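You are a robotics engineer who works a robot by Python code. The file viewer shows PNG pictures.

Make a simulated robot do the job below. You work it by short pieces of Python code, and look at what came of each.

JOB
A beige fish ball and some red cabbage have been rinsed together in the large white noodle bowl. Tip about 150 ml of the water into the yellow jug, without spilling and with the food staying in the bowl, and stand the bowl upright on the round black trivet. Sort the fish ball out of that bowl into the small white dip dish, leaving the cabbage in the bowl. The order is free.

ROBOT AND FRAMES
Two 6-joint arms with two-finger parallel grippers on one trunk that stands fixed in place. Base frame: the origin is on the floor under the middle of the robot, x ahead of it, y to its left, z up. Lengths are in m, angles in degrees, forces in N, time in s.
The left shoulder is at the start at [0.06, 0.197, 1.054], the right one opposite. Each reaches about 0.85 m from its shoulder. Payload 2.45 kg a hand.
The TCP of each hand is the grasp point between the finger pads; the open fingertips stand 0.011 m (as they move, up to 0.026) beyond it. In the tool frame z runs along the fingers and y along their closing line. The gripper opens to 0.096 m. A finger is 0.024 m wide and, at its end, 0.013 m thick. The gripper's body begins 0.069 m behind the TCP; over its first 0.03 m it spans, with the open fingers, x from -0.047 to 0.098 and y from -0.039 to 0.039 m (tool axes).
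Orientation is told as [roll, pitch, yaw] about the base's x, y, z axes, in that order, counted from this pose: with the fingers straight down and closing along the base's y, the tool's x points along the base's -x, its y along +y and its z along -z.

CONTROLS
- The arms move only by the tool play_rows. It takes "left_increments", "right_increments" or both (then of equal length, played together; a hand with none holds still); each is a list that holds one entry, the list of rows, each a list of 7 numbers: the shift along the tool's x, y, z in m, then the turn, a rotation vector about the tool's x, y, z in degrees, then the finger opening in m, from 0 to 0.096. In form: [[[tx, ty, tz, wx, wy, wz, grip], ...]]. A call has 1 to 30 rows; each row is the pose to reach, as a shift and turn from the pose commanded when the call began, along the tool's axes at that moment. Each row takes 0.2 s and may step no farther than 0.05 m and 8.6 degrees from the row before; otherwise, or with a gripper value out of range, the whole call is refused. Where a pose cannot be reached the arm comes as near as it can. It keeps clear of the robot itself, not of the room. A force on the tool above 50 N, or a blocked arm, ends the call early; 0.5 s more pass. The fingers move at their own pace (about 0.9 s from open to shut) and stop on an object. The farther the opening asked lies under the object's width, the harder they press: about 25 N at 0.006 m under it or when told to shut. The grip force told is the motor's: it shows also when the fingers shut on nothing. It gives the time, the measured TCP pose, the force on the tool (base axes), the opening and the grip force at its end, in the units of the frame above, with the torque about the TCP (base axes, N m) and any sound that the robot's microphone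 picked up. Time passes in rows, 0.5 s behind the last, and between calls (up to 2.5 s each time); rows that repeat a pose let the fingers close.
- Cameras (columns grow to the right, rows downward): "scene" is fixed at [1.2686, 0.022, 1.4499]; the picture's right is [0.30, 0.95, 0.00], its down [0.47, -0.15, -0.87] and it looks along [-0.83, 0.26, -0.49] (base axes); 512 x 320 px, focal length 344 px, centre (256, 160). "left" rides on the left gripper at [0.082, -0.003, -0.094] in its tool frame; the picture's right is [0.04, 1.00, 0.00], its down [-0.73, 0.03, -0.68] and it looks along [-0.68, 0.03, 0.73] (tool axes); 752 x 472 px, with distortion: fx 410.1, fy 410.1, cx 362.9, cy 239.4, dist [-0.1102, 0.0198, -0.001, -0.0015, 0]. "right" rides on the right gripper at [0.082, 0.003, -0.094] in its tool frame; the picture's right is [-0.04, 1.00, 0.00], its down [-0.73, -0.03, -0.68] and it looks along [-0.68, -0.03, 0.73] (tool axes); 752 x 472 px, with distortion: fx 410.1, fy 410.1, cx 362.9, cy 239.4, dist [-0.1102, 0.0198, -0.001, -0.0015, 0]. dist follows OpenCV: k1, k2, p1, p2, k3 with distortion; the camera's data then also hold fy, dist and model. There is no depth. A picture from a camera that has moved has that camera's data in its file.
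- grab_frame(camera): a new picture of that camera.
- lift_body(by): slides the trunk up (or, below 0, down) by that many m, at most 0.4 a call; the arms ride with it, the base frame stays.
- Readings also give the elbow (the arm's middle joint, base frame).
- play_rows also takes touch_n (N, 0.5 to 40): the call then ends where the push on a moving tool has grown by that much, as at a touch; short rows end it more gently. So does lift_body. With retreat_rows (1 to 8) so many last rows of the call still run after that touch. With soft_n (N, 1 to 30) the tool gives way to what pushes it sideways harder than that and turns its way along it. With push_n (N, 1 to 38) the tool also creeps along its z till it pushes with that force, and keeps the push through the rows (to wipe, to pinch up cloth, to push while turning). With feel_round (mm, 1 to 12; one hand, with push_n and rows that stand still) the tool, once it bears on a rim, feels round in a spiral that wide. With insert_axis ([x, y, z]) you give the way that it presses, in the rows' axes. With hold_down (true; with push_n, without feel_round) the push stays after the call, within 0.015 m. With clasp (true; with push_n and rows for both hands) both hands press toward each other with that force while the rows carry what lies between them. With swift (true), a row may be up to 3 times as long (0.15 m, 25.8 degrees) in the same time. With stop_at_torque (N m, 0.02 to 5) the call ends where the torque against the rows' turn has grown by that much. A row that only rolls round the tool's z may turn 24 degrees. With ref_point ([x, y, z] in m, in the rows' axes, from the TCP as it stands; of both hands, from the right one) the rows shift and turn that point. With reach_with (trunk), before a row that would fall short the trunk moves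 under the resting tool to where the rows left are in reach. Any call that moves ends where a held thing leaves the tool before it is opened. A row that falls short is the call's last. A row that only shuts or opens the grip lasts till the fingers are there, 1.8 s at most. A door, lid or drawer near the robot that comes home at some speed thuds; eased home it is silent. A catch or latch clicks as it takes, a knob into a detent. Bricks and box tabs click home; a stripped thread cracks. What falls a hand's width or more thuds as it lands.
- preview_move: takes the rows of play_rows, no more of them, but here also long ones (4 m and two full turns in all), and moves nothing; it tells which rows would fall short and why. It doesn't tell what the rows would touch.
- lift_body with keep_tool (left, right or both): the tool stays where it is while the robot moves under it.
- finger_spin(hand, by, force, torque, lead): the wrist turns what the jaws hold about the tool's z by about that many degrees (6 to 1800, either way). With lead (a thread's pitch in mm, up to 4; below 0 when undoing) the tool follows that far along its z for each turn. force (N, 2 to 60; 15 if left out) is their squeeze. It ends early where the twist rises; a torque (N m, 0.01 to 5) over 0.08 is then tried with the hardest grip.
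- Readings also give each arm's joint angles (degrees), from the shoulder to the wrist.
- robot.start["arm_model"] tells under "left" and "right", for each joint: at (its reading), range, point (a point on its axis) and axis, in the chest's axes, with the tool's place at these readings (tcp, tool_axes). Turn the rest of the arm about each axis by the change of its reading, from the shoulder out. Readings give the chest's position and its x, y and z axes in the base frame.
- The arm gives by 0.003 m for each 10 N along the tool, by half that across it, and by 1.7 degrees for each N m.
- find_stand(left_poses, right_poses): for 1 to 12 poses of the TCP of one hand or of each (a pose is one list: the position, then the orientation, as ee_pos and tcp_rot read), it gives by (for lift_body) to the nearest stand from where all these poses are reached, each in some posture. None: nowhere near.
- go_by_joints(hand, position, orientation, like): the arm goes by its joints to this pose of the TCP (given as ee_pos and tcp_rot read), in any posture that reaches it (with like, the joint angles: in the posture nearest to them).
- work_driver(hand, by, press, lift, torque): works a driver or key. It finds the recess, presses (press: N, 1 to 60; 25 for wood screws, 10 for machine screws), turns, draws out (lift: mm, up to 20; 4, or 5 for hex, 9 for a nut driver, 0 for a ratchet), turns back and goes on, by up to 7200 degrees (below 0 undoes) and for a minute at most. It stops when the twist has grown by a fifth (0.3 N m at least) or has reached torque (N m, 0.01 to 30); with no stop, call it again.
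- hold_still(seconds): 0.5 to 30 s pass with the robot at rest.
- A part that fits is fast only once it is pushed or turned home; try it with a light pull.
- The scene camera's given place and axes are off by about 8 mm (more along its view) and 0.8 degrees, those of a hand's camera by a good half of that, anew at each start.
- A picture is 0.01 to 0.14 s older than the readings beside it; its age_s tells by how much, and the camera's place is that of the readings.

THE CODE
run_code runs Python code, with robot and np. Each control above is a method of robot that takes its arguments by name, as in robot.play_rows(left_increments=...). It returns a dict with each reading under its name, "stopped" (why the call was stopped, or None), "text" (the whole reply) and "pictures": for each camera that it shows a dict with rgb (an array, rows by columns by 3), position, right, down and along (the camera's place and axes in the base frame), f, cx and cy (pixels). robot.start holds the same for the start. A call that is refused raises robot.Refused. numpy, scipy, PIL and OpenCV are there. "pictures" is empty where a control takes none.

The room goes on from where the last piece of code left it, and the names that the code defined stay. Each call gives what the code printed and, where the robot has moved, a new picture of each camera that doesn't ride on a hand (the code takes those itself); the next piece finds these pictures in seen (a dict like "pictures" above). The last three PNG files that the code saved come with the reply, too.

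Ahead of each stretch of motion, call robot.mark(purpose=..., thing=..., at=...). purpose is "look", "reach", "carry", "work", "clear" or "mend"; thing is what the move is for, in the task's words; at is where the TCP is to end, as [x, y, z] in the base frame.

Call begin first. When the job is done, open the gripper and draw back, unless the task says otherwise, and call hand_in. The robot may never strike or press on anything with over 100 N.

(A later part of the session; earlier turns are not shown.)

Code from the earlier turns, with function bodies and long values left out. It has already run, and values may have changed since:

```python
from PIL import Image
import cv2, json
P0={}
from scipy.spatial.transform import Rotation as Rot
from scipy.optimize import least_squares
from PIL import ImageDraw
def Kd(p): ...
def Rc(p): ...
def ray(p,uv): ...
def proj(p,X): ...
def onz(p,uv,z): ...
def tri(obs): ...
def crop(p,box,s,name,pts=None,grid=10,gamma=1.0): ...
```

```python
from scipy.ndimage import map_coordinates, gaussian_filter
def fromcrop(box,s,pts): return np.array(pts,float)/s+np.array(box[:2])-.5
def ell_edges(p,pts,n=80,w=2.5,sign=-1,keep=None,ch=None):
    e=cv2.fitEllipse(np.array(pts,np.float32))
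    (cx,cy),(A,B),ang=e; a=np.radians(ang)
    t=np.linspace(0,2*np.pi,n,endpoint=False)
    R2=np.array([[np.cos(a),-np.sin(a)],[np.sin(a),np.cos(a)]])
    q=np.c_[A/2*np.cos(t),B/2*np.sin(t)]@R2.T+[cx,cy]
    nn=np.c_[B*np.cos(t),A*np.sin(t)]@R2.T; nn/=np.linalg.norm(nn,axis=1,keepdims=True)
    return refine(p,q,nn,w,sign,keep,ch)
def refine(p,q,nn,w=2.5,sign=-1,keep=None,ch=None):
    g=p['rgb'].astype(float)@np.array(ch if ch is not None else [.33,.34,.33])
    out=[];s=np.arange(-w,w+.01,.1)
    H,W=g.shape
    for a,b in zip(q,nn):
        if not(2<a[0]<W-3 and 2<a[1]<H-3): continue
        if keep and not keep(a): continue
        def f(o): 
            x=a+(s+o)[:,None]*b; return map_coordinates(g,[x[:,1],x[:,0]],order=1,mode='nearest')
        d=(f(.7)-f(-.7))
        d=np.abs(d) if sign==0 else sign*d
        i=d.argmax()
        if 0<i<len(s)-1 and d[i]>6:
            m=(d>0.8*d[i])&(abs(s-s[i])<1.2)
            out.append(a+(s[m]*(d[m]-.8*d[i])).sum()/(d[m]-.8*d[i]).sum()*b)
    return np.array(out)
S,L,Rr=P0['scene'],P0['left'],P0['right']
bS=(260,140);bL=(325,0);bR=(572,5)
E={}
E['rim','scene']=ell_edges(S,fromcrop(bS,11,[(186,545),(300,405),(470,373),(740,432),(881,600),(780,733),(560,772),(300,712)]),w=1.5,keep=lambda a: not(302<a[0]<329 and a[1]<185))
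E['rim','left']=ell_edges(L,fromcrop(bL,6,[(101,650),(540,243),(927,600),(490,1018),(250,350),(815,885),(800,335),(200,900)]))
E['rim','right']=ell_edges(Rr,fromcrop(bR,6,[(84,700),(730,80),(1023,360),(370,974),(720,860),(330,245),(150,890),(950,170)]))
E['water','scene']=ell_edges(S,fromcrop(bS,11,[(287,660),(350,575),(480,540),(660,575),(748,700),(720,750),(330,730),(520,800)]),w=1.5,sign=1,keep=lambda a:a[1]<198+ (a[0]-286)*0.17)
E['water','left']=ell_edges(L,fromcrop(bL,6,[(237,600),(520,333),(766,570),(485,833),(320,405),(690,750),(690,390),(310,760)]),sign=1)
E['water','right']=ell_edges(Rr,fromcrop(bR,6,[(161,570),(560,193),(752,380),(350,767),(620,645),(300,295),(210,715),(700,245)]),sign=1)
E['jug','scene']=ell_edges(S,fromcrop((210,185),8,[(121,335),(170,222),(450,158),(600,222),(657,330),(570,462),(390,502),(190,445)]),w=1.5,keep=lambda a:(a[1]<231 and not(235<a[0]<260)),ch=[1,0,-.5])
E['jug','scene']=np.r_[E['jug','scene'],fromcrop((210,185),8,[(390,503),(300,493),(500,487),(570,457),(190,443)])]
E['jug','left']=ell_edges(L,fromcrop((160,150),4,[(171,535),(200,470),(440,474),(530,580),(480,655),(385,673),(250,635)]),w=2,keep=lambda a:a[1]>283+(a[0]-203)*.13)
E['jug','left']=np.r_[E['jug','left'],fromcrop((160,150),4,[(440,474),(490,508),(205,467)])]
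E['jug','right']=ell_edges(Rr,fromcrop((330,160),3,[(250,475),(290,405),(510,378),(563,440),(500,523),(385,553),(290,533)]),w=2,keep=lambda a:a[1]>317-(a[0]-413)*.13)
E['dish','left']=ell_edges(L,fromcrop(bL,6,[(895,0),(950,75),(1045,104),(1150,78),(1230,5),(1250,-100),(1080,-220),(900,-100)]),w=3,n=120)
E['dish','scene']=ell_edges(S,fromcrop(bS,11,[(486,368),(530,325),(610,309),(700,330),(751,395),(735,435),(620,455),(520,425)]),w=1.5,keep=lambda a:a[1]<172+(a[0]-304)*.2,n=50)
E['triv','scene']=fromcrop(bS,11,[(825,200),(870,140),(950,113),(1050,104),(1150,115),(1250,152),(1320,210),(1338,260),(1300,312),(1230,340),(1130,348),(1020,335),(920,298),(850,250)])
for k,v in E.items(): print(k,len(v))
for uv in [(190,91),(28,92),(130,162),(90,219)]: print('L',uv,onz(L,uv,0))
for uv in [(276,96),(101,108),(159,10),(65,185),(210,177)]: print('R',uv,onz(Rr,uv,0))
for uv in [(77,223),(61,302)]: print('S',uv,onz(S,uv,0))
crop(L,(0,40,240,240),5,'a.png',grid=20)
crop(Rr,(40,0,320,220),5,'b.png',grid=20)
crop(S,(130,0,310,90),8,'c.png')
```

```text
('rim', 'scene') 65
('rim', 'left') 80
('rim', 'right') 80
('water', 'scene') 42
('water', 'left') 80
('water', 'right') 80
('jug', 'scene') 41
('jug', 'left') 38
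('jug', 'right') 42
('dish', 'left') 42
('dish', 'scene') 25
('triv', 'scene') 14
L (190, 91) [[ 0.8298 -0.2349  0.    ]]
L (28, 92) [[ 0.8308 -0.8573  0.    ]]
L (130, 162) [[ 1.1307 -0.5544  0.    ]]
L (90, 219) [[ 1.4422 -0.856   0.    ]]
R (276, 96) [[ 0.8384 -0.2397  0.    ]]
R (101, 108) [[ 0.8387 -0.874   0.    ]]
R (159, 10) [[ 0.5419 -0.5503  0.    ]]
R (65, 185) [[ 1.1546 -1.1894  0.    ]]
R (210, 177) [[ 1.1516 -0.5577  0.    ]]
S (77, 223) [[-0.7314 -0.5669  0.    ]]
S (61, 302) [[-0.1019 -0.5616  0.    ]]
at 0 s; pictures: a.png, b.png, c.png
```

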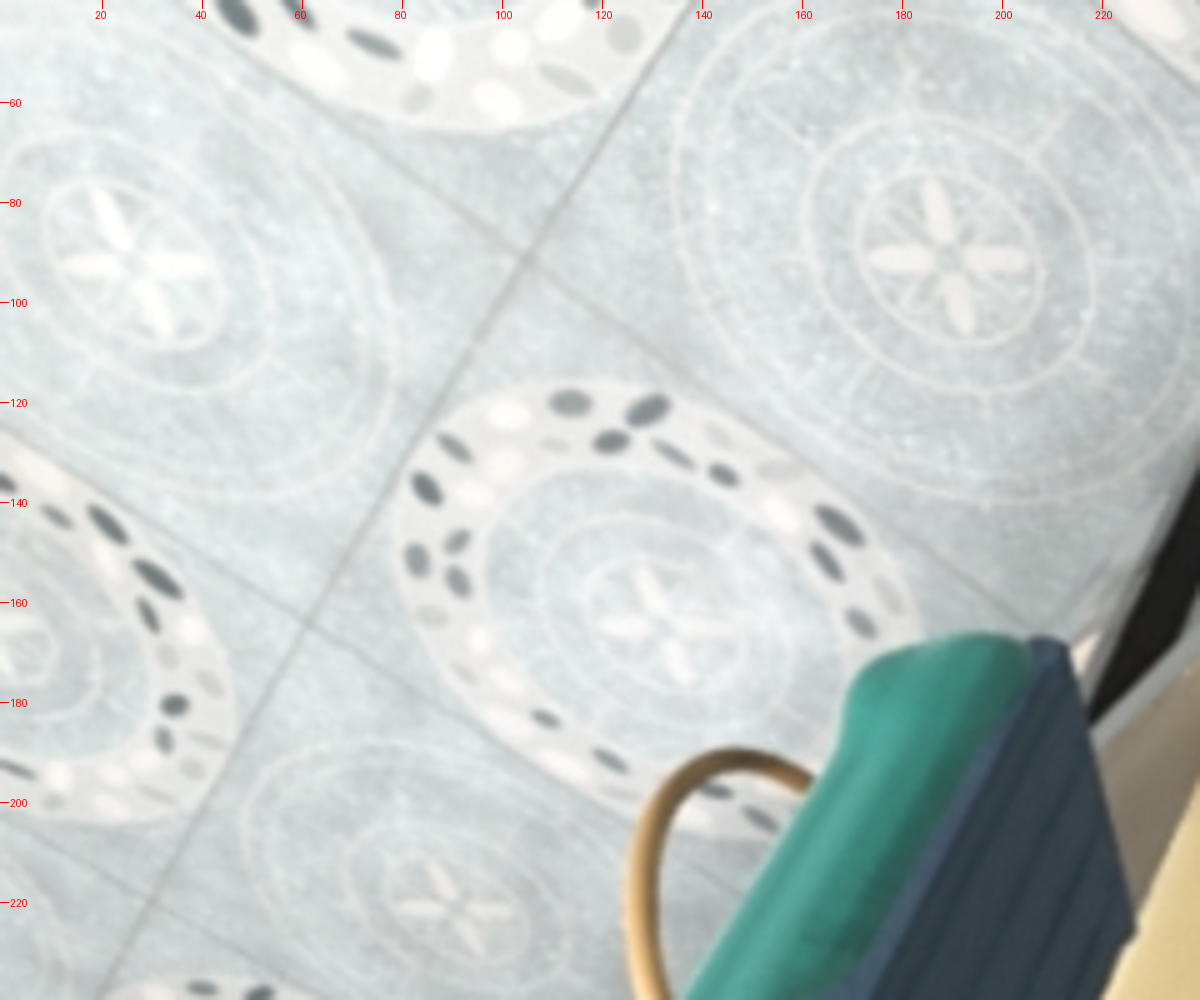

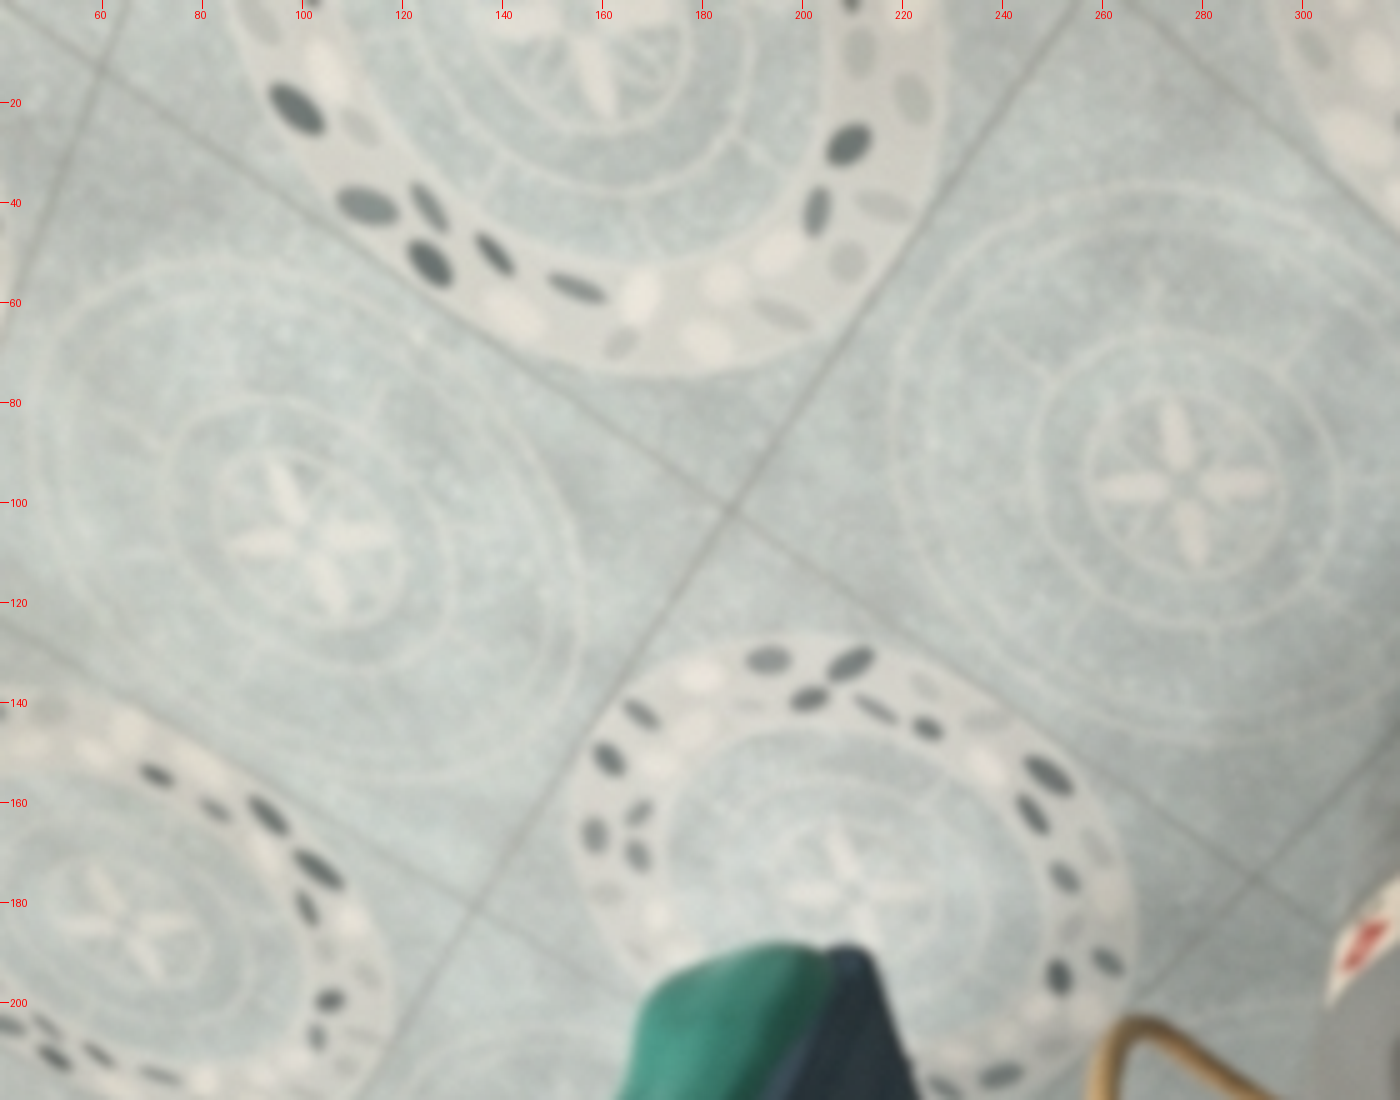

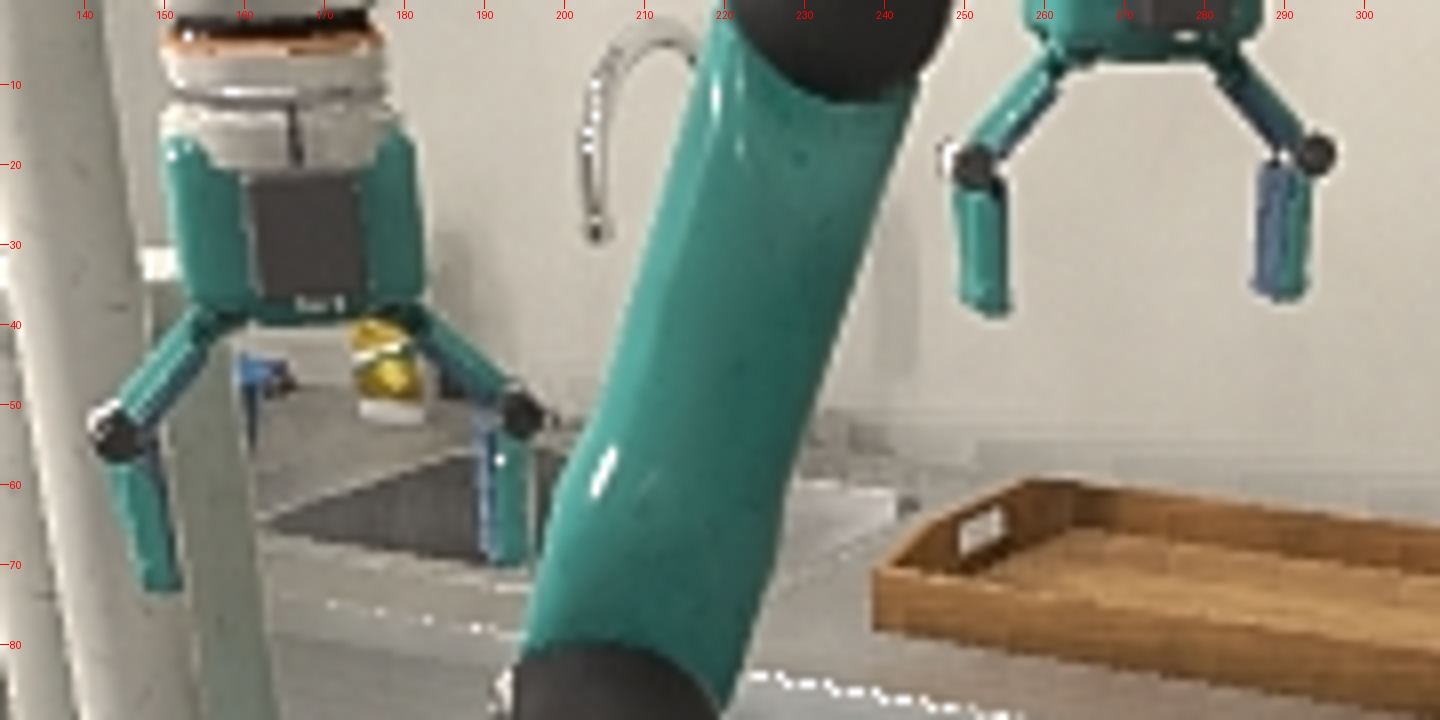

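```python
def corr(p,e):
    q=dict(p); R=Rc(p); U,_,Vt=np.linalg.svd(R); R=U@Vt
    R2=Rot.from_rotvec(e[:3]).as_matrix()@R
    q['right'],q['down'],q['along']=R2; q['position']=p['position']+e[3:]@R
    return q
def circ(c,r,n=120,R=np.eye(3)):
    t=np.linspace(0,2*np.pi,n,endpoint=False); return np.array(c)+np.c_[r*np.cos(t),r*np.sin(t),0*t]@R.T
def cres(p,uv,c,r,nrm=np.array([0,0,1.])):
    v=ray(p,uv); t=((c-p['position'])@nrm)/(v@nrm); X=p['position']+v*t[:,None]
    d=X-c; u=d/np.linalg.norm(d,axis=1,keepdims=True); Y=c+r*u
    a=proj(p,Y); tg=proj(p,Y+1e-4*np.cross(nrm,u))-a; tg/=np.linalg.norm(tg,axis=1,keepdims=True)
    e=uv-a
    return e[:,0]*tg[:,1]-e[:,1]*tg[:,0]
V={'scene':('scene',S),'left':('left',L),'right':('right',Rr)}
PT={'corner':{'scene':(358.4,191.4),'left':(478.3,186.5),'right':(721.5,182.3)},
    'corner2':{'left':(215.3,350.5),'right':(364.3,377.3)},
    'ball':{'scene':(313.4,204.9),'left':(414.7,111.6),'right':(648.5,101.5)},
    'spout':{'scene':(246,201.5),'left':(235.3,252.6),'right':(470.5,273.6)}}
FL=[('left',(189.3,91.1),(0,0)),('left',(26.4,92.2),(0,-2)),('left',(132,164.5),(1,-1)),('left',(90.5,221.2),(2,-2)),('left',(105,91.7),(0,-1)),('left',(60.5,164.8),(1,-2)),
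('right',(276.1,96.3),(0,0)),('right',(101.1,107.3),(0,-2)),('right',(209.9,177.7),(1,-1)),('right',(64.3,184.3),(1,-3)),('right',(185.5,101.7),(0,-1)),('right',(134.5,181.3),(1,-2)),('right',(290.5,175.3),(1,0)),('right',(59.8,13.3),(-1,-2)),
('scene',(77,223),(-5,-1)),('scene',(61,302),(-3,-1))]
KN=[('scene',(148.9,73),[.3647+.008,.0692-.054,1.2308-.011]),('scene',(192.5,69.8),[.3647+.008,.0692+.054,1.2308-.011]),
    ('scene',(253,38.8),[.3205+.008,.3549-.054,1.2929-.011]),('scene',(290.3,36.8),[.3205+.008,.3549+.054,1.2929-.011])]
par={'scene':np.zeros(6),'left':np.zeros(6),'right':np.zeros(6),'floor':np.array([.83,-.235,.3125,0]),
 'rim':np.array([.48,.43,.86,.095]),'water':np.array([.48,.43,.83,.06]),'jug':np.array([.68,.2,1.,.06]),'dish':np.array([.33,.53,.8,.04])}
for k,o in PT.items(): par[k]=tri([(V[c][1],uv) for c,uv in o.items()])[0]
def BA(par,extra=None,verbose=True):
    keys=list(par); sz=np.cumsum([0]+[len(par[k]) for k in keys])
    un=lambda x:{k:x[sz[i]:sz[i+1]] for i,k in enumerate(keys)}
    def res(x,d=False):
        q=un(x); C={k:corr(p,q[c]+(q['v_'+k] if 'v_'+k in q else 0)) for k,(c,p) in V.items()}; r={}
        r['pS']=q['scene']/np.r_[[np.radians(.6)]*3,.006,.006,.01]
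        for c in['left','right']: r['p'+c]=q[c]/np.r_[[np.radians(.4)]*3,.003,.003,.004]
        for k in q:
            if k.startswith('v_'): r[k]=q[k]/np.r_[[np.radians(.1)]*3,[.001]*3]
        for (n,c),uv in E.items():
            if n in q: r[n,c]=cres(C[c],uv,q[n][:3],q[n][3])*np.sqrt(12/len(uv))/.4
        for n,o in PT.items():
            for c,uv in o.items(): r[n,c]=(proj(C[c],q[n])[0]-uv)/.7
        f=q['floor']; cs,sn=np.cos(f[3]),np.sin(f[3])
        for c,uv,(i,j) in FL: r['fl',c,i,j]=(proj(C[c],[f[0]+f[2]*(cs*i-sn*j),f[1]+f[2]*(sn*i+cs*j),0])[0]-uv)/(1.2 if c=='scene' else .6)
        for i,(c,uv,X) in enumerate(KN): r['kn',i]=(proj(C[c],X)[0]-uv)/.8
        r['conc']=(q['rim'][:2]-q['water'][:2])/.0005
        if extra: r.update(extra(q,C))
        return (r,C) if d else np.concatenate([np.ravel(v) for v in r.values()])
    s=least_squares(res,np.concatenate([par[k] for k in keys]),x_scale=.01,loss='soft_l1',f_scale=2)
    r,C=res(s.x,True); sd=un(np.sqrt(np.diag(np.linalg.pinv(s.jac.T@s.jac)))); q=un(s.x)
    if verbose:
        for k in keys: print(k,q[k],'+-',sd[k])
        print({k:round(float(np.linalg.norm(v)),1) for k,v in r.items()})
    return q,C
par,C=BA(par)
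```

```text
scene [-0.002   0.0018  0.0039 -0.003  -0.0039 -0.0004] +- [0.0027 0.0036 0.0033 0.0039 0.0031 0.0042]
left [ 0.0053  0.0045  0.0019  0.0003  0.0028 -0.0029] +- [0.0024 0.003  0.0033 0.0018 0.0023 0.0024]
right [-0.0008  0.0031  0.0095 -0.0026 -0.0026  0.009 ] +- [0.0024 0.0031 0.0032 0.0018 0.0023 0.0021]
floor [ 0.8419 -0.2498  0.3171  0.0021] +- [0.0049 0.0038 0.001  0.0042]
rim [0.4875 0.4241 0.8612 0.0948] +- [0.0027 0.0018 0.0024 0.0005]
water [0.4873 0.4242 0.824  0.0638] +- [0.0027 0.0018 0.0025 0.0003]
jug [0.7331 0.1895 0.9857 0.0694] +- [0.0028 0.002  0.0019 0.0004]
dish [0.3277 0.5331 0.8064 0.0428] +- [0.0031 0.0021 0.003  0.0008]
corner [0.5831 0.5338 0.8981] +- [0.003  0.0025 0.0027]
corner2 [1.0629 0.0443 0.8952] +- [0.008  0.0035 0.0046]
ball [0.508  0.4372 0.819 ] +- [0.0029 0.0021 0.003 ]
spout [0.6508 0.1854 0.9851] +- [0.0029 0.0019 0.0021]
{'pS': 0.9, 'pleft': 1.6, 'pright': 2.9, ('rim', 'scene'): 2.1, ('rim', 'left'): 1.6, ('rim', 'right'): 1.8, ('water', 'scene'): 1.8, ('water', 'left'): 1.5, ('water', 'right'): 1.4, ('jug', 'scene'): 1.5, ('jug', 'left'): 3.7, ('jug', 'right'): 1.3, ('dish', 'left'): 1.0, ('dish', 'scene'): 1.4, ('corner', 'scene'): 0.6, ('corner', 'left'): 0.3, ('corner', 'right'): 0.5, ('corner2', 'left'): 0.1, ('corner2', 'right'): 0.1, ('ball', 'scene'): 0.3, ('ball', 'left'): 0.2, ('ball', 'right'): 0.0, ('spout', 'scene'): 0.7, ('spout', 'left'): 0.7, ('spout', 'right'): 0.7, ('fl', 'left', 0, 0): 0.6, ('fl', 'left', 0, -2): 0.7, ('fl', 'left', 1, -1): 0.8, ('fl', 'left', 2, -2): 0.6, ('fl', 'left', 0, -1): 0.6, ('fl', 'left', 1, -2): 1.5, ('fl', 'right', 0, 0): 0.4, ('fl', 'right', 0, -2): 0.2, ('fl', 'right', 1, -1): 0.8, ('fl', 'right', 1, -3): 0.7, ('fl', 'right', 0, -1): 0.4, ('fl', 'right', 1, -2): 0.6, ('fl',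 'right', 1, 0): 0.6, ('fl', 'right', -1, -2): 0.4, ('fl', 'scene', -5, -1): 0.7, ('fl', 'scene', -3, -1): 0.5, ('kn', 0): 0.7, ('kn', 1): 0.7, ('kn', 2): 0.6, ('kn', 3): 0.4, 'conc': 0.5}
at 0 s; pictures: none, as the robot has not moved
```

```python
E['jugb','scene']=fromcrop((210,185),8,[(200,935),(245,992),(310,1023),(390,1034),(470,1020),(530,987),(570,935)])
E['jugb','left']=fromcrop((160,150),4,[(335,165),(375,138),(425,129),(480,140),(530,173),(555,208)])
E['jugb','right']=fromcrop((330,160),3,[(250,138),(290,101),(350,84),(400,92),(432,116)])
par['jugb']=np.array([.733,.19,.78,.06])
crop(L,(600,0,720,40),10,'a.png',gamma=.6)
crop(S,(270,165,345,228),16,'b.png',gamma=.7,grid=5)
par,C=BA(par,extra=lambda q,C:{'j':(q['jug'][:2]-q['jugb'][:2])/.0005},verbose=False)
for k in ['rim','water','jug','jugb','dish','ball']: print(k,par[k])
for z in [.79,.8,.81]:
    X=onz(C['scene'],E['triv','scene'],z); s=least_squares(lambda c:np.linalg.norm(X[:,:2]-c[:2],axis=1)-c[2],[.3,.7,.08]); print(z,s.x,s.fun.std())
for z in [.77,.78,.79]:
    print(z,onz(C['left'],fromcrop(bL,6,[(0,535),(250,310),(590,0)]),z),onz(C['right'],[(572,55),(600,30.5),(356,230.5)],z),onz(C['scene'],[(331.5,141.5),(210.5,298.5),(281,207)],z),sep='\n')
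# top view map
def topview(p,z,name,x0=.1,x1=1.0,y0=-.1,y1=1.0,s=1000):
    xs=np.arange(x1,x0,-1/s); ys=np.arange(y1,y0,-1/s)
    X,Y=np.meshgrid(xs,ys,indexing='ij'); W=np.c_[X.ravel(),Y.ravel(),np.full(X.size,z)]
    c=(W-p['position'])@Rc(p).T; K,d=Kd(p); n=c[:,:2]/c[:,2:]; r2=(n**2).sum(1,keepdims=True)
    uv=(n*(1+d[0]*r2+d[1]*r2**2)*p['f']+[p['cx'],p['cy']]).reshape(X.shape+(2,)).astype(np.float32)
    im=Image.fromarray(cv2.remap(p['rgb'],uv[...,0],uv[...,1],cv2.INTER_CUBIC)); dr=ImageDraw.Draw(im)
    for x in np.arange(x0,x1,.1): dr.line([0,(x1-x)*s,2000,(x1-x)*s],fill=(255,0,0)); dr.text((0,(x1-x)*s),'x%.1f'%x)
    for y in np.arange(y0,y1,.1): dr.line([(y1-y)*s,0,(y1-y)*s,2000],fill=(255,0,0)); dr.text(((y1-y)*s,0),'y%.1f'%y)
    im.save(name)
topview(C['scene'],.78,'c.png')
```

```text
rim [0.4871 0.4244 0.8609 0.095 ]
water [0.4868 0.4245 0.8237 0.0639]
jug [0.733  0.1895 0.9855 0.0695]
jugb [0.7331 0.1893 0.7765 0.0588]
dish [0.327  0.5337 0.8061 0.0429]
ball [0.5075 0.4376 0.8187]
0.79 [0.2525 0.7538 0.0895] 0.0017739540542947457
0.8 [0.2678 0.7427 0.0881] 0.0017471904644098494
0.81 [0.2831 0.7316 0.0868] 0.0017204268745250734
0.77
[[0.4979 0.2996 0.77  ]
 [0.4376 0.3621 0.77  ]
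 [0.3627 0.4369 0.77  ]]
[[0.4652 0.3379 0.77  ]
 [0.4329 0.3671 0.77  ]
 [0.7683 0.0377 0.77  ]]
[[0.0433 0.7521 0.77  ]
 [0.7124 0.0795 0.77  ]
 [0.4289 0.3644 0.77  ]]
0.78
[[0.4937 0.3004 0.78  ]
 [0.4343 0.3619 0.78  ]
 [0.3607 0.4356 0.78  ]]
[[0.462  0.333  0.78  ]
 [0.4302 0.3617 0.78  ]
 [0.7595 0.0383 0.78  ]]
[[0.0612 0.7413 0.78  ]
 [0.7205 0.0786 0.78  ]
 [0.4412 0.3593 0.78  ]]
0.79
[[0.4895 0.3013 0.79  ]
 [0.4311 0.3617 0.79  ]
 [0.3586 0.4342 0.79  ]]
[[0.4587 0.3281 0.79  ]
 [0.4275 0.3562 0.79  ]
 [0.7507 0.0389 0.79  ]]
[[0.0791 0.7306 0.79  ]
 [0.7286 0.0777 0.79  ]
 [0.4534 0.3543 0.79  ]]
at 0 s; pictures: a.png, b.png, c.png
```

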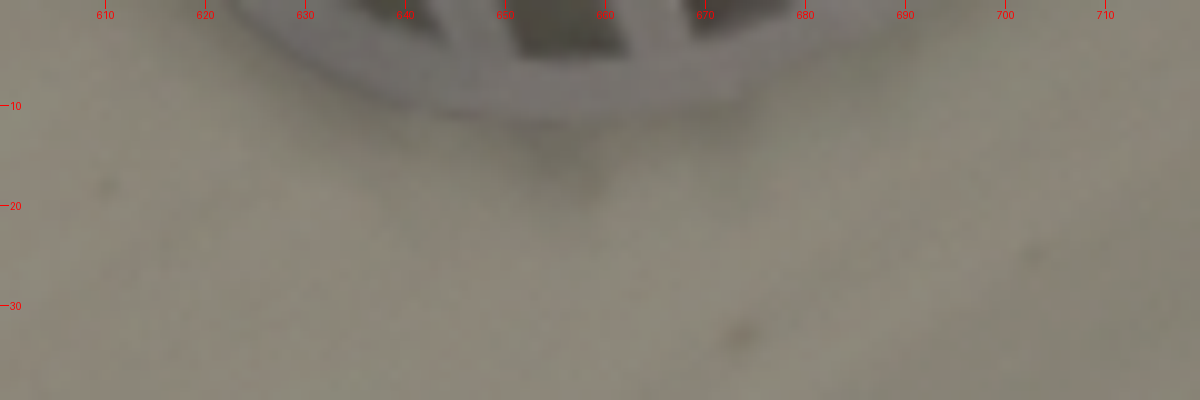

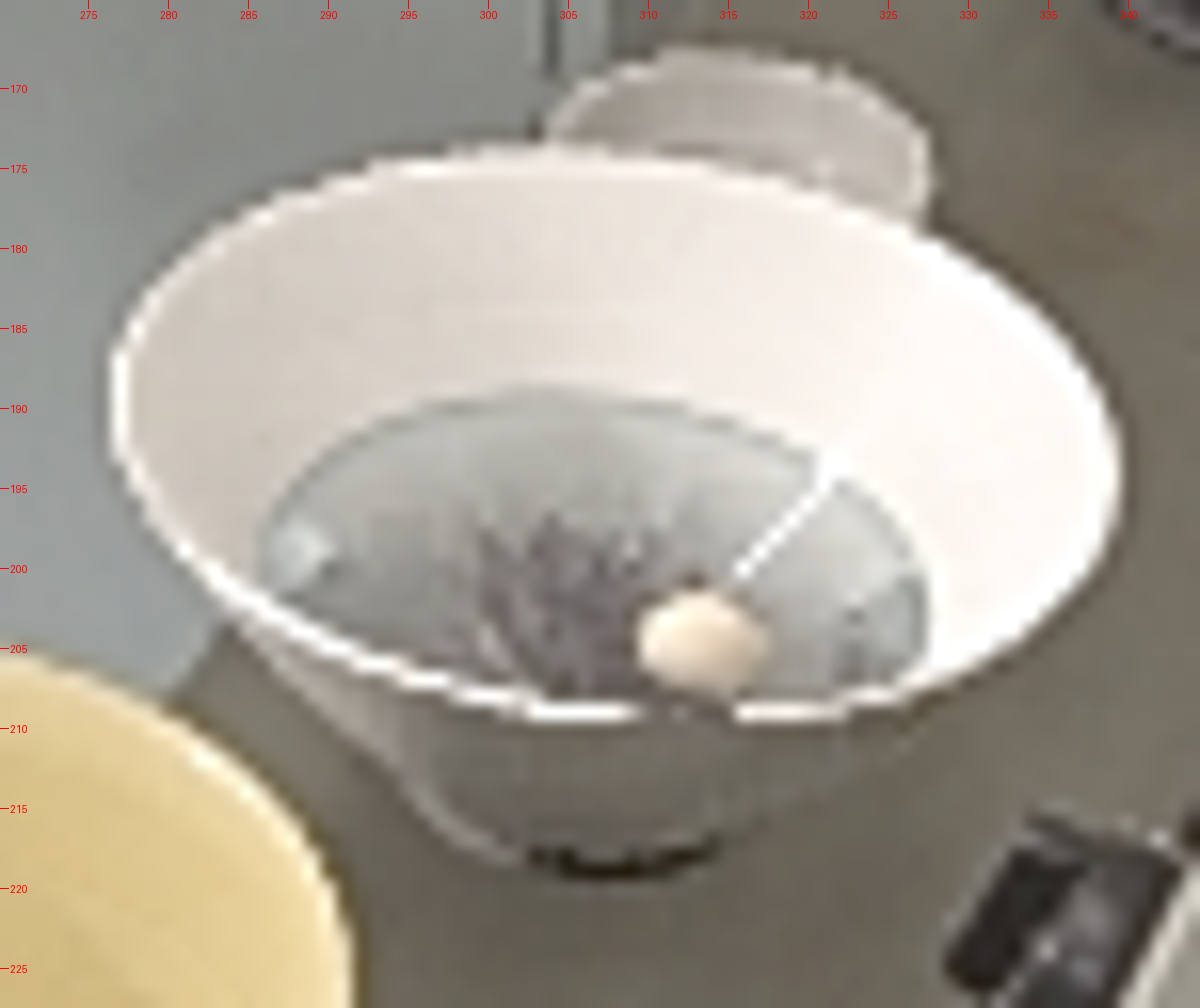

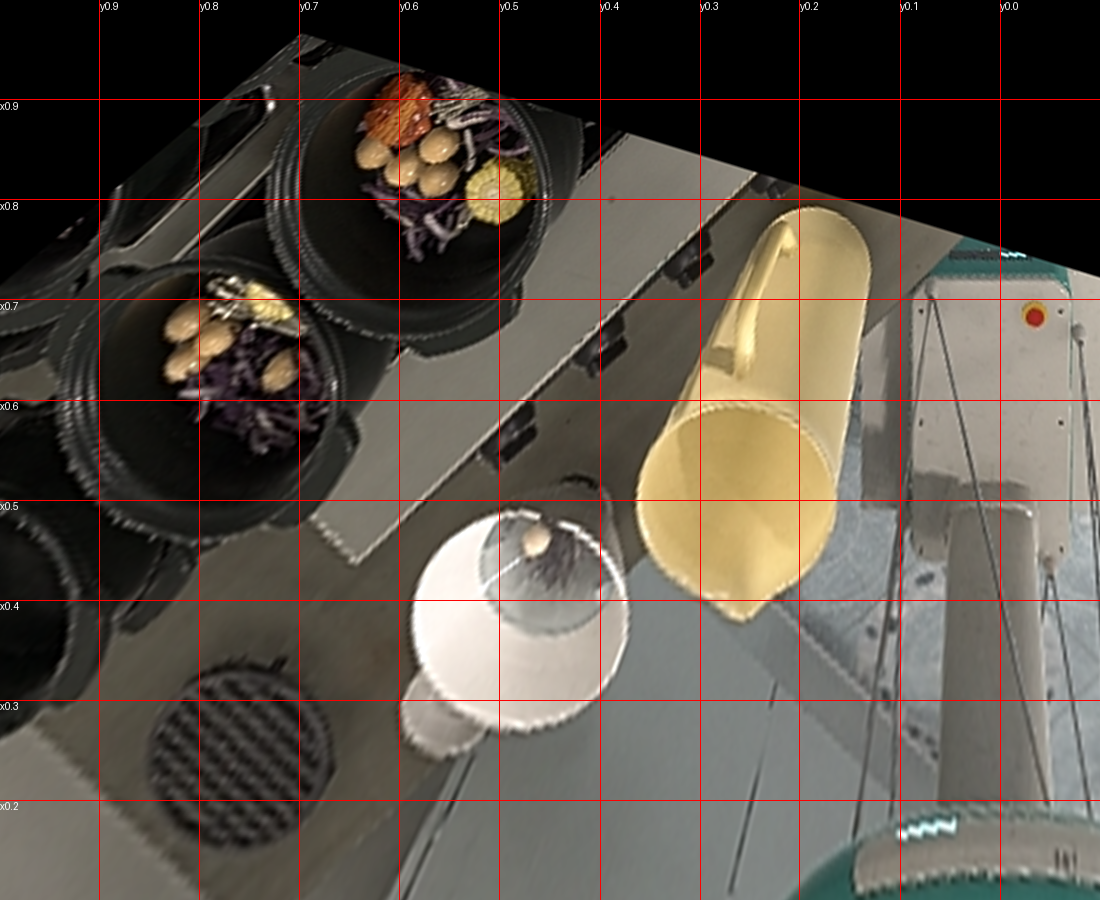

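```python
AM=robot.start['arm_model']['left']; CH=np.array(robot.start['chest position'])
R0=np.diag([-1.,1,-1])
def Rof(rpy): return Rot.from_euler('xyz',rpy,degrees=True).as_matrix()@R0
def rpy(R): return Rot.from_matrix(R@R0.T).as_euler('xyz',degrees=True)
def Rz(a): return Rot.from_euler('z',a,degrees=True).as_matrix()
def Ry(a): return Rot.from_euler('y',a,degrees=True).as_matrix()
def fk(q,dz=0):
    R=np.eye(3);t=np.zeros(3);pts=[]
    for i in range(7):
        p=np.array(AM['point'][i]); pts.append(R@p+t+CH+[0,0,dz])
        if i==2: continue
        Ri=Rot.from_rotvec(np.array(AM['axis'][i])*np.radians(q[i]-AM['at'][i])).as_matrix()
        t=t+R@(p-Ri@p); R=R@Ri
    return R@AM['tcp']+t+CH+[0,0,dz],R@np.array(AM['tool_axes']).T,pts
def ik(p,R,q0,dz=0):
    def f(q):
        a,b,_=fk(q,dz); return np.r_[(a-p)*5,Rot.from_matrix(b@R.T).as_rotvec(),1e-5*(q-q0)]
    s=least_squares(f,q0); return s.x,np.linalg.norm(s.fun[:6])
# inner profile (r, z below rim)
prof=np.array([(0,-.074),(.030,-.074),(.040,-.068),(.0639,-.0372),(.092,0)])
def vol(prof,th,h=None):
    # volume under plane through lip (or level h) ; th deg
    z=np.linspace(prof[1,1],0,600); r=np.interp(z,prof[1:,1],prof[1:,0])
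    if h is not None: return np.trapezoid(np.pi*r*r*(z<h),z)*1e6
    x0=prof[-1,0]+z/np.tan(np.radians(th)); c=np.clip(x0/r,-1,1)
    return np.trapezoid(r*r*(np.arccos(c)-c*np.sqrt(1-c*c)),z)*1e6
print(vol(prof,0,-.0372),[(t,round(vol(prof,t))) for t in range(20,46,2)])
def Rgrasp(az,lean=38,side=90): return Rz(az)@Ry(-lean)@Rof([0,0,side])
B=par['rim'][:3]; J=par['jug'][:3]
q=np.array(AM['at'])
for nm,p,R in [('ball',[.5075,.4376,.836],Rof([0,0,33])),('dish',[.327,.534,.81],Rof([0,0,70]))]:
    q,e=ik(np.array(p),R,q); print(nm,q.round(0),round(e,4))
g=np.array([-.087,0,-.008])
for az in [0,15,28]:
    q,e=ik(B+Rz(az)@g,Rgrasp(az),q); print('grasp',az,q.round(0),round(e,4))
for az in [-20]:
  for th in [0,20,30,35,40,45]:
    Rb=Rz(az)@Ry(th); lip=J+Rz(az)@[-.022,0,.04 if th else .11]
    p=lip+Rb@(g-[.095,0,0]); q,e=ik(p,Rb@Rgrasp(0),q); print('pour',az,th,p,q.round(0),round(e,4))
for az in [20,45,60]:
    q,e=ik(np.array([.26,.748,.881])+Rz(az)@g,Rgrasp(az),np.array([50,20,0,100,-20,30,0.])); print('triv',az,q.round(0),round(e,4))
```

```text
288.3883669848933 [(20, 390), (22, 347), (24, 306), (26, 267), (28, 230), (30, 195), (32, 162), (34, 133), (36, 107), (38, 85), (40, 65), (42, 48), (44, 34)]
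ball [ 27.  42.  -0.  85. -25.  47.  22.] 0.0
dish [ 51.  29.  -0. 107. -25.  31.  40.] 0.0
grasp 0 [ 48.  21.  -0. 135. -46. -22.  84.] 0.0
grasp 15 [ 39.  22.  -0. 142.  -5. -31.  65.] 0.0
grasp 28 [ 28.  25.  -0. 145.  20. -40.  62.] 0.0
pour -20 0 [0.5414 0.2592 1.0875] [  5.   8.  -0. 108.  -3.  28.  61.] 0.0
pour -20 20 [0.5491 0.2564 1.0802] [ -1.  19.  -0.  89. -16.  56.  75.] 0.0
pour -20 30 [0.5605 0.2523 1.1096] [ -4.  27.   0.  70. -18.  77.  76.] 0.0
pour -20 35 [0.568  0.2496 1.1233] [ -5.  33.   0.  58. -19.  88.  75.] 0.0
pour -20 40 [0.5765 0.2464 1.1364] [ -7.  41.   0.  41. -21. 101.  74.] 0.0
pour -20 45 [0.5861 0.2429 1.1485] [ -8.  55.  -0.  13. -25. 118.  68.] 0.0382
triv 20 [ 91.  28.   0.  95.  62.  42. -31.] 0.0
triv 45 [ 84.  20.   0. 115. -76. -22. 131.] 0.0
triv 60 [ 76.  18.  -0. 122. -22. -16.  95.] 0.0
at 0 s; pictures: none, as the robot has not moved
```

```python
from scipy.interpolate import CubicSpline, PchipInterpolator
cmd={'p':np.array(robot.start['left_ee_pos']),'R':Rof(robot.start['left_tcp_rot']),'g':.096}
last=robot.start; LOG=[]
def rows_of(poses):
    return [[float(x) for x in np.r_[cmd['R'].T@(p-cmd['p']),np.degrees(Rot.from_matrix(cmd['R'].T@R).as_rotvec()),g]] for p,R,g in poses]
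def ease(n,kind='cos'):
    t=np.arange(1,n+1)/n
    return (1-np.cos(np.pi*t))/2 if kind=='cos' else (10*t**3-15*t**4+6*t**5 if kind=='jerk' else t)
def path(wps,n,kind='cos',start=None):
    st=start or (cmd['p'],cmd['R'],cmd['g'])
    w=[st]+list(wps)
    Y=np.array([np.r_[p,Rot.from_matrix(st[1].T@R).as_rotvec(),g] for p,R,g in w])
    d=np.sqrt((np.diff(Y[:,:3],axis=0)**2).sum(1)+(.15**2)*(np.diff(Y[:,3:6],axis=0)**2).sum(1))+1e-6
    s=np.r_[0,np.cumsum(d)]/d.sum(); f=PchipInterpolator(s,Y)
    return [(y[:3],st[1]@Rot.from_rotvec(y[3:6]).as_matrix(),float(np.clip(y[6],0,.096))) for y in f(ease(n,kind))]
def show(r):
    print('t',r['clock'],'stop',r['stopped'],'|',r['left_ee_pos'],r['left_tcp_rot'],'F',r['left_ft_force'],'M',r['left_moment'],'open',r['left_opening'],r['left_finger_force'],'q',r['left_joint angles'])
    for l in r['text'].split('\n'):
        if not l.startswith(('left_','right_','clock','chest','trunk')): print('  >',l)
def play(poses,**kw):
    global last
    r=robot.play_rows(left_increments=[rows_of(poses)],**kw); last=r; LOG.append(r)
    if r['stopped']: cmd.update(p=np.array(r['left_ee_pos']),R=Rof(r['left_tcp_rot']),g=poses[-1][2])
    else: cmd.update(p=np.array(poses[-1][0]),R=poses[-1][1],g=poses[-1][2])
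    show(r); print('  err',np.array(r['left_ee_pos'])-cmd['p'],np.degrees(Rot.from_matrix(Rof(r['left_tcp_rot'])@cmd['R'].T).as_rotvec()).round(2)); return r
def prev(poses): print(robot.preview_move(left_increments=[rows_of(poses)])['text'])
def grab(c,name=None,s=2):
    p=robot.grab_frame(camera=c)['pictures'][c]
    if name: Image.fromarray(p['rgb']).resize((p['rgb'].shape[1]*s,p['rgb'].shape[0]*s),Image.BICUBIC).save(name)
    return p
ball=par['ball'].copy(); Rb=Rof([0,0,33])
p1=np.r_[ball[:2]-.065*np.array([np.cos(np.radians(30)),np.sin(np.radians(30))]),.965]
ps=path([(p1,Rb,.045)],14); prev(ps)
robot.mark(purpose='reach',thing='fish ball',at=[.5075,.4376,.836])
play(ps)
L1=grab('left','a.png')
```

```text
every row is in reach
t 4.1 stop None | [0.4505, 0.4039, 0.9659] [0.2, 0.0, 33.2] F [-0.5, 0.5, 0.2] M [0.04, -0.01, 0.04] open 0.0445 0.0 q [20.7, 20.5, 0.0, 97.8, -22.7, 56.6, 24.3]
  > left joints allow a turn about the tool's z of: [190.0, -140.0]
  err [-0.0007 -0.0012  0.0009] [0.17 0.11 0.2 ]
at 4 s; pictures: scene, a.png
```

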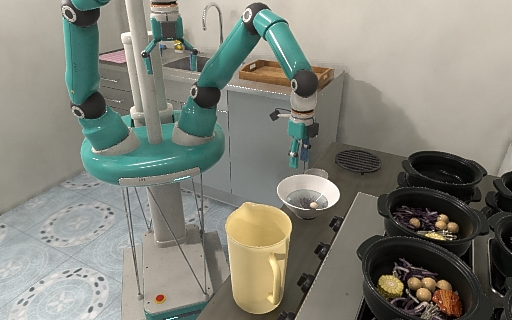

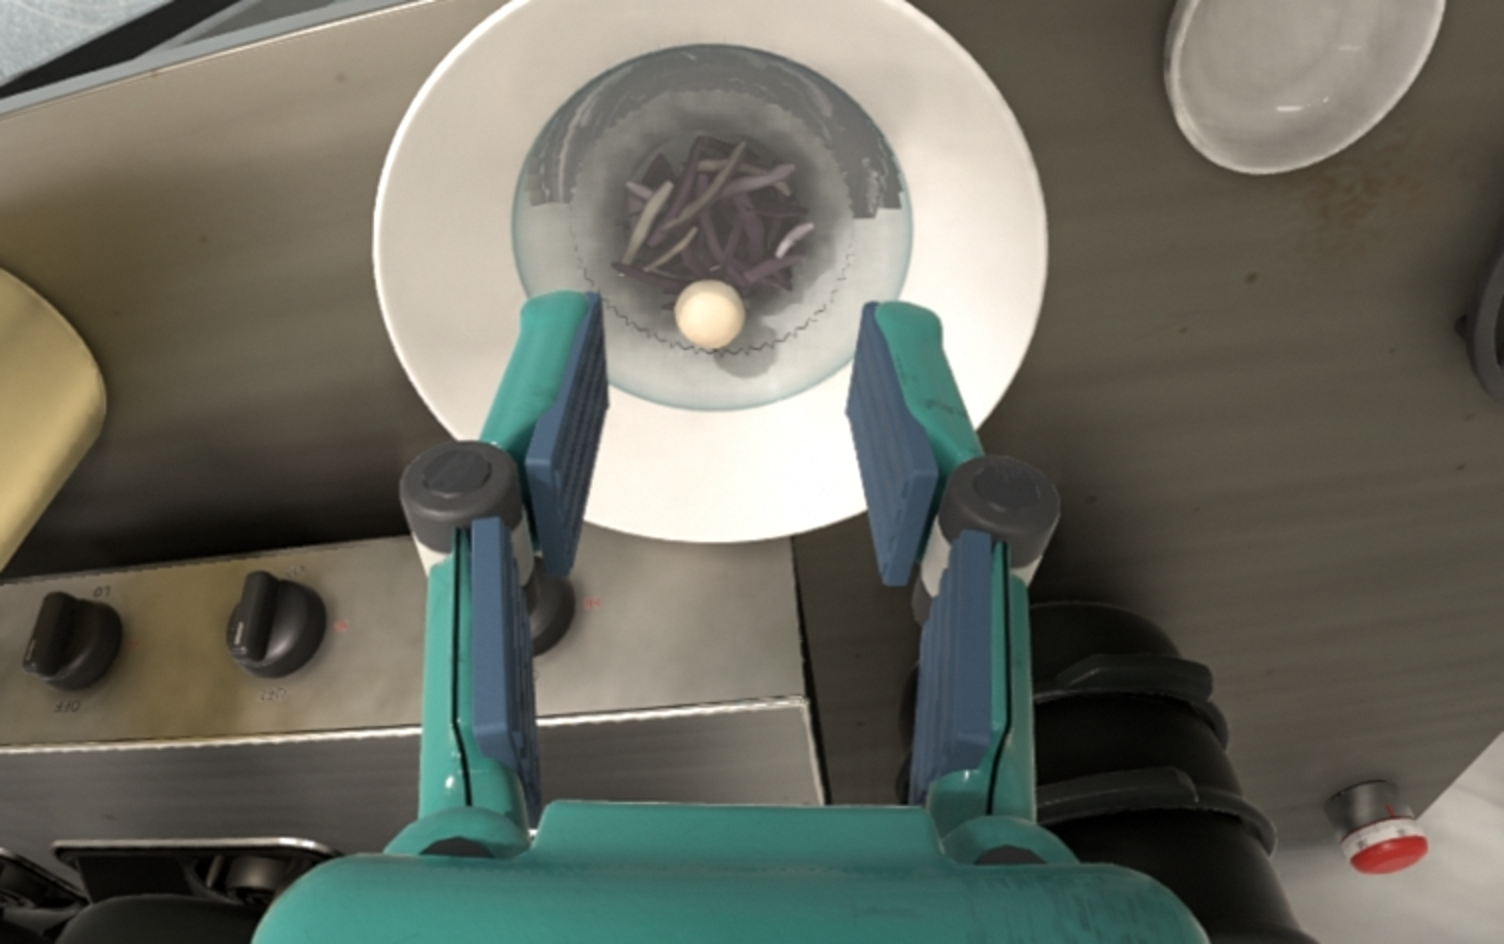

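```python
V['L1']=('left',L1); par['v_L1']=np.zeros(6)
h=lambda pts: fromcrop((0,0),2,pts)
E['rim','L1']=ell_edges(L1,h([(373,250),(420,85),(510,2),(910,2),(1047,250),(985,440),(720,542),(450,435)]),w=4,n=120,keep=lambda a:not(a[1]>205 and (a[0]<298 or a[0]>428)))
E['water','L1']=ell_edges(L1,h([(511,230),(580,85),(705,43),(850,98),(913,230),(830,378),(715,410),(615,385)]),w=3,n=120,sign=1,keep=lambda a:not(a[1]>140 and (a[0]<308 or a[0]>419)))
E['dish','L1']=ell_edges(L1,h([(1174,2),(1164,70),(1190,145),(1260,174),(1350,143),(1420,68),(1446,2)]),w=3,n=80)
PT['ball']['L1']=h([(710,314.5)])[0]; PT['corner']['L1']=h([(807,698)])[0]
ex=lambda q,C:{'j':(q['jug'][:2]-q['jugb'][:2])/.0005}
par,C=BA(par,extra=ex)
crop(L1,(245,15,465,215),6,'a.png',gamma=.8)
```

```text
scene [-0.0023  0.0003  0.0043 -0.0037 -0.0036 -0.0008] +- [0.002  0.0033 0.0027 0.0037 0.0024 0.003 ]
left [ 0.0061  0.0041  0.0005  0.0008  0.0025 -0.0039] +- [0.0017 0.0025 0.0029 0.0014 0.0017 0.0013]
right [-0.0008  0.0023  0.0089 -0.0028 -0.0025  0.0085] +- [0.0021 0.0025 0.0029 0.0015 0.002  0.0016]
floor [ 0.8417 -0.2483  0.3169  0.0015] +- [0.0041 0.0029 0.0008 0.0038]
rim [0.4877 0.4253 0.8609 0.095 ] +- [0.0018 0.0013 0.0016 0.0003]
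water [0.4874 0.4251 0.8237 0.064 ] +- [0.0018 0.0013 0.0017 0.0002]
jug [0.7336 0.1899 0.9857 0.0695] +- [0.0021 0.0017 0.0015 0.0003]
dish [0.3263 0.535  0.804  0.0445] +- [0.0018 0.0013 0.0018 0.0003]
corner [0.5835 0.535  0.8975] +- [0.0021 0.0017 0.0019]
corner2 [1.0624 0.0446 0.8957] +- [0.0075 0.0031 0.0043]
ball [0.5084 0.4385 0.819 ] +- [0.0019 0.0015 0.0022]
spout [0.6511 0.1857 0.985 ] +- [0.0023 0.0017 0.0018]
jugb [0.7337 0.1897 0.7766 0.0588] +- [0.0021 0.0018 0.002  0.0005]
v_L1 [-0.0007 -0.0006 -0.0019  0.0003 -0.0009 -0.0002] +- [0.0015 0.0015 0.0013 0.0009 0.0008 0.0009]
{'pS': 1.0, 'pleft': 1.7, 'pright': 2.8, 'v_L1': 1.6, ('rim', 'scene'): 2.1, ('rim', 'left'): 1.7, ('rim', 'right'): 2.1, ('water', 'scene'): 1.7, ('water', 'left'): 1.7, ('water', 'right'): 1.6, ('jug', 'scene'): 1.6, ('jug', 'left'): 3.8, ('jug', 'right'): 1.4, ('dish', 'left'): 1.7, ('dish', 'scene'): 2.1, ('jugb', 'scene'): 2.1, ('jugb', 'left'): 1.9, ('jugb', 'right'): 1.3, ('rim', 'L1'): 2.5, ('water', 'L1'): 1.9, ('dish', 'L1'): 6.5, ('corner', 'scene'): 0.7, ('corner', 'left'): 0.6, ('corner', 'right'): 0.1, ('corner', 'L1'): 0.4, ('corner2', 'left'): 0.1, ('corner2', 'right'): 0.1, ('ball', 'scene'): 0.2, ('ball', 'left'): 0.5, ('ball', 'right'): 0.4, ('ball', 'L1'): 0.4, ('spout', 'scene'): 0.8, ('spout', 'left'): 0.9, ('spout', 'right'): 0.8, ('fl', 'left', 0, 0): 0.7, ('fl', 'left', 0, -2): 0.9, ('fl', 'left', 1, -1): 0.8, ('fl', 'left', 2, -2): 0.6, ('fl', 'left', 0, -1): 0.5, ('fl', 'left', 1, -2): 1.4, ('fl', 'right', 0, 0): 0.4, ('fl', 'right', 0, -2): 0.2, ('fl', 'right', 1, -1): 0.7, ('fl', 'right', 1, -3): 0.5, ('fl', 'right', 0, -1): 0.5, ('fl', 'right', 1, -2): 0.6, ('fl', 'right', 1, 0): 0.6, ('fl', 'right', -1, -2): 0.5, ('fl', 'scene', -5, -1): 0.6, ('fl', 'scene',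 -3, -1): 0.6, ('kn', 0): 0.8, ('kn', 1): 0.9, ('kn', 2): 0.4, ('kn', 3): 0.5, 'conc': 0.7, 'j': 0.4}
at 4 s; pictures: a.png
```

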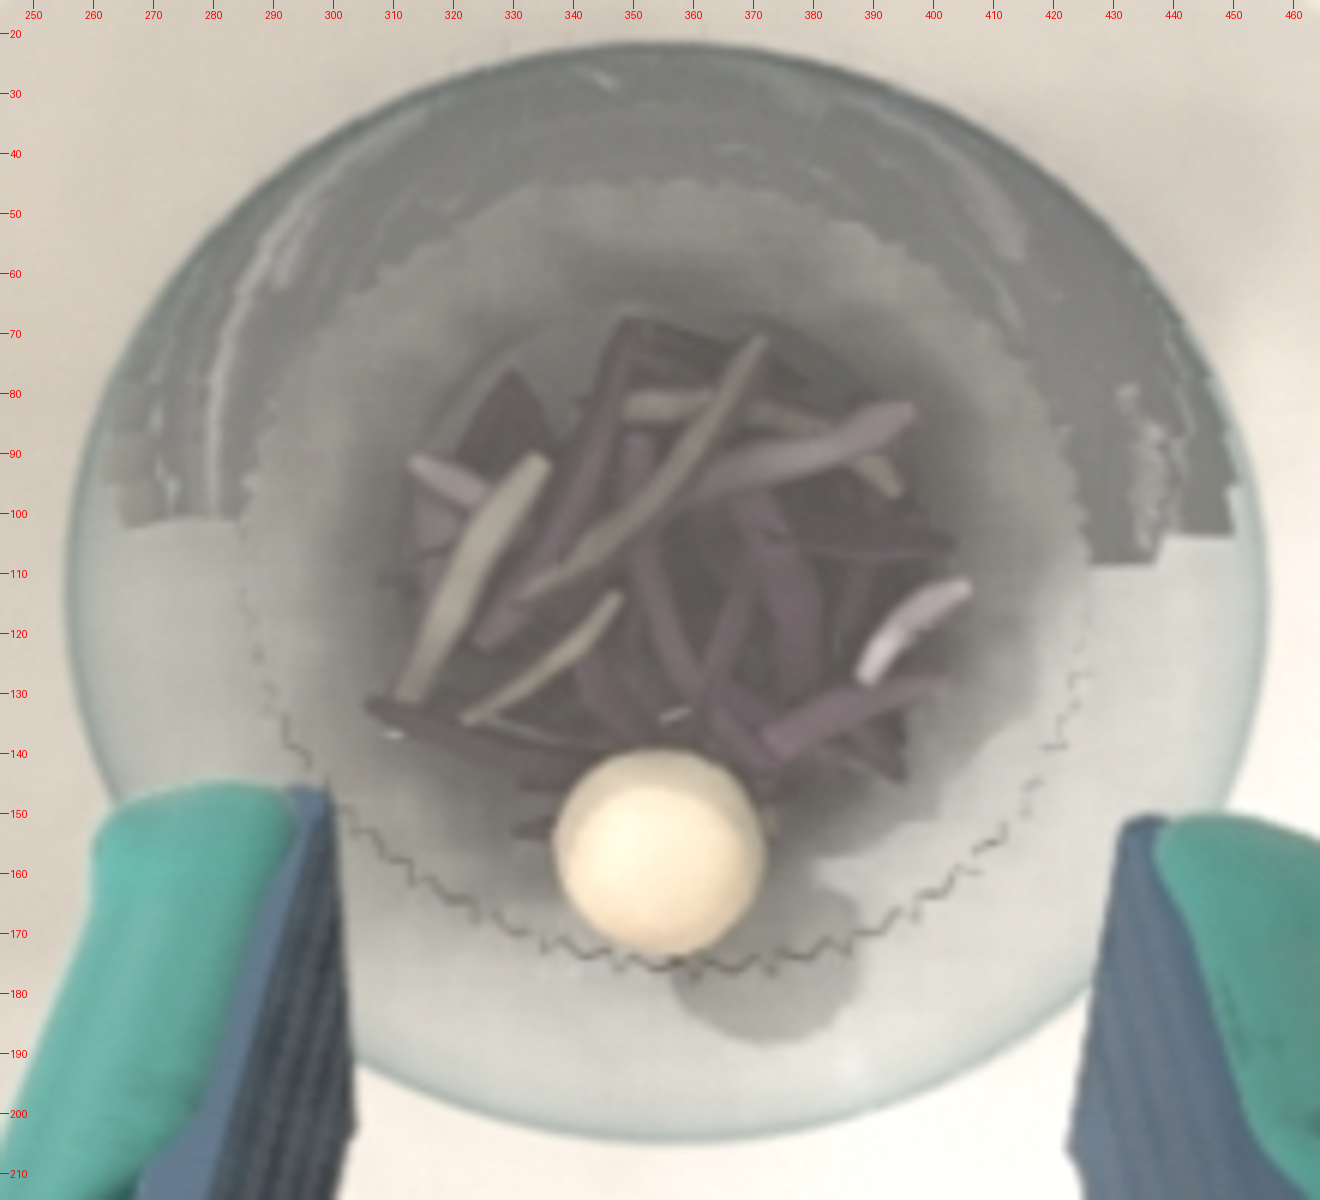

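```python
for o in [((405.5,112.3),(424.5,82),(665.5,67.5)),((388.5,127.5),(422.5,91.5),(660.5,78.5)),((335,91),(392,90.5),(628.5,78)),((313.5,91.5),(385,95),(619.5,83)),((396,83),(414.5,73),(655,60)),((371,71),(402,74.5),(643.5,60))]:
    print(tri([(C['L1'],o[0]),(C['left'],o[1]),(C['right'],o[2])]))
def tool_cam(p,r):
    Rt=Rof(r['left_tcp_rot']); q=dict(p); q['position']=Rt.T@(p['position']-r['left_ee_pos'])
    for k in ['right','down','along']: q[k]=Rt.T@p[k]
    return q
T=tool_cam(C['L1'],last); print(T['position'])
for uv,y in [((299,145.5),-1),((303.7,203),-1),((431,152),1),((422,205.5),1),(h([(553,462)])[0],-1),(h([(570,572)])[0],-1),(h([(908,473)])[0],1),(h([(885,583)])[0],1)]:
    v=ray(T,uv)[0]; print(uv,T['position']+v*(y*.02225-T['position'][1])/v[1])
a=ray(C['L1'],[(336.5,156),(372,156),(354,139),(354.5,174)]); d=np.linalg.norm(par['ball']-C['L1']['position'])
print(np.linalg.norm(a[0]-a[1])*d,np.linalg.norm(a[2]-a[3])*d)
zig=fromcrop((245,15),6,[(243,590),(285,735),(400,868),(560,947),(700,967),(850,938),(1000,840),(1060,740),(1092,570),(1040,385),(900,245),(700,185),(520,190),(365,290),(265,420)])
s=least_squares(lambda c:cres(C['L1'],zig,np.r_[par['water'][:2],c[0]],c[1]),[.8,.045]); print('zig',s.x,s.fun.std())
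```

```text
(array([0.4646, 0.4484, 0.8119]), [array([-0.6, -0.8]), array([0.3, 0.1]), array([0.2, 0.1])])
(array([0.4792, 0.4467, 0.8126]), [array([ 0.9, -0.6]), array([-0.1,  0.3]), array([-0.2,  0.2])])
(array([0.4797, 0.4028, 0.8116]), [array([-1.1, -0.3]), array([ 0.4, -0.1]), array([ 0.1, -0.1])])
(array([0.4869, 0.3924, 0.8122]), [array([ 0.4, -0.4]), array([-0.1, -0. ]), array([-0. ,  0.3])])
(array([0.4552, 0.433 , 0.8068]), [array([-1.2,  0.9]), array([0.1, 0.8]), array([ 0.4, -1.6])])
(array([0.456 , 0.4147, 0.8108]), [array([ 0. , -0.1]), array([0. , 0.3]), array([ 0. , -0.3])])
[ 0.083  -0.0028 -0.0977]
(299, 145.5) [ 0.0103 -0.0222  0.0267]
(303.7, 203) [-0.0154 -0.0222  0.0275]
(431, 152) [0.013  0.0222 0.0206]
(422, 205.5) [-0.0098  0.0223  0.0209]
[276.  230.5] [ 0.0137 -0.0222 -0.021 ]
[284.5 285.5] [-0.008  -0.0222 -0.0206]
[453.5 236. ] [ 0.015   0.0222 -0.0227]
[442. 291.] [-0.0038  0.0222 -0.0249]
0.024429438702892305 0.023812084311794074
zig [0.8091 0.0475] 0.9316471824885286
at 4 s; pictures: none, as the robot has not moved
```

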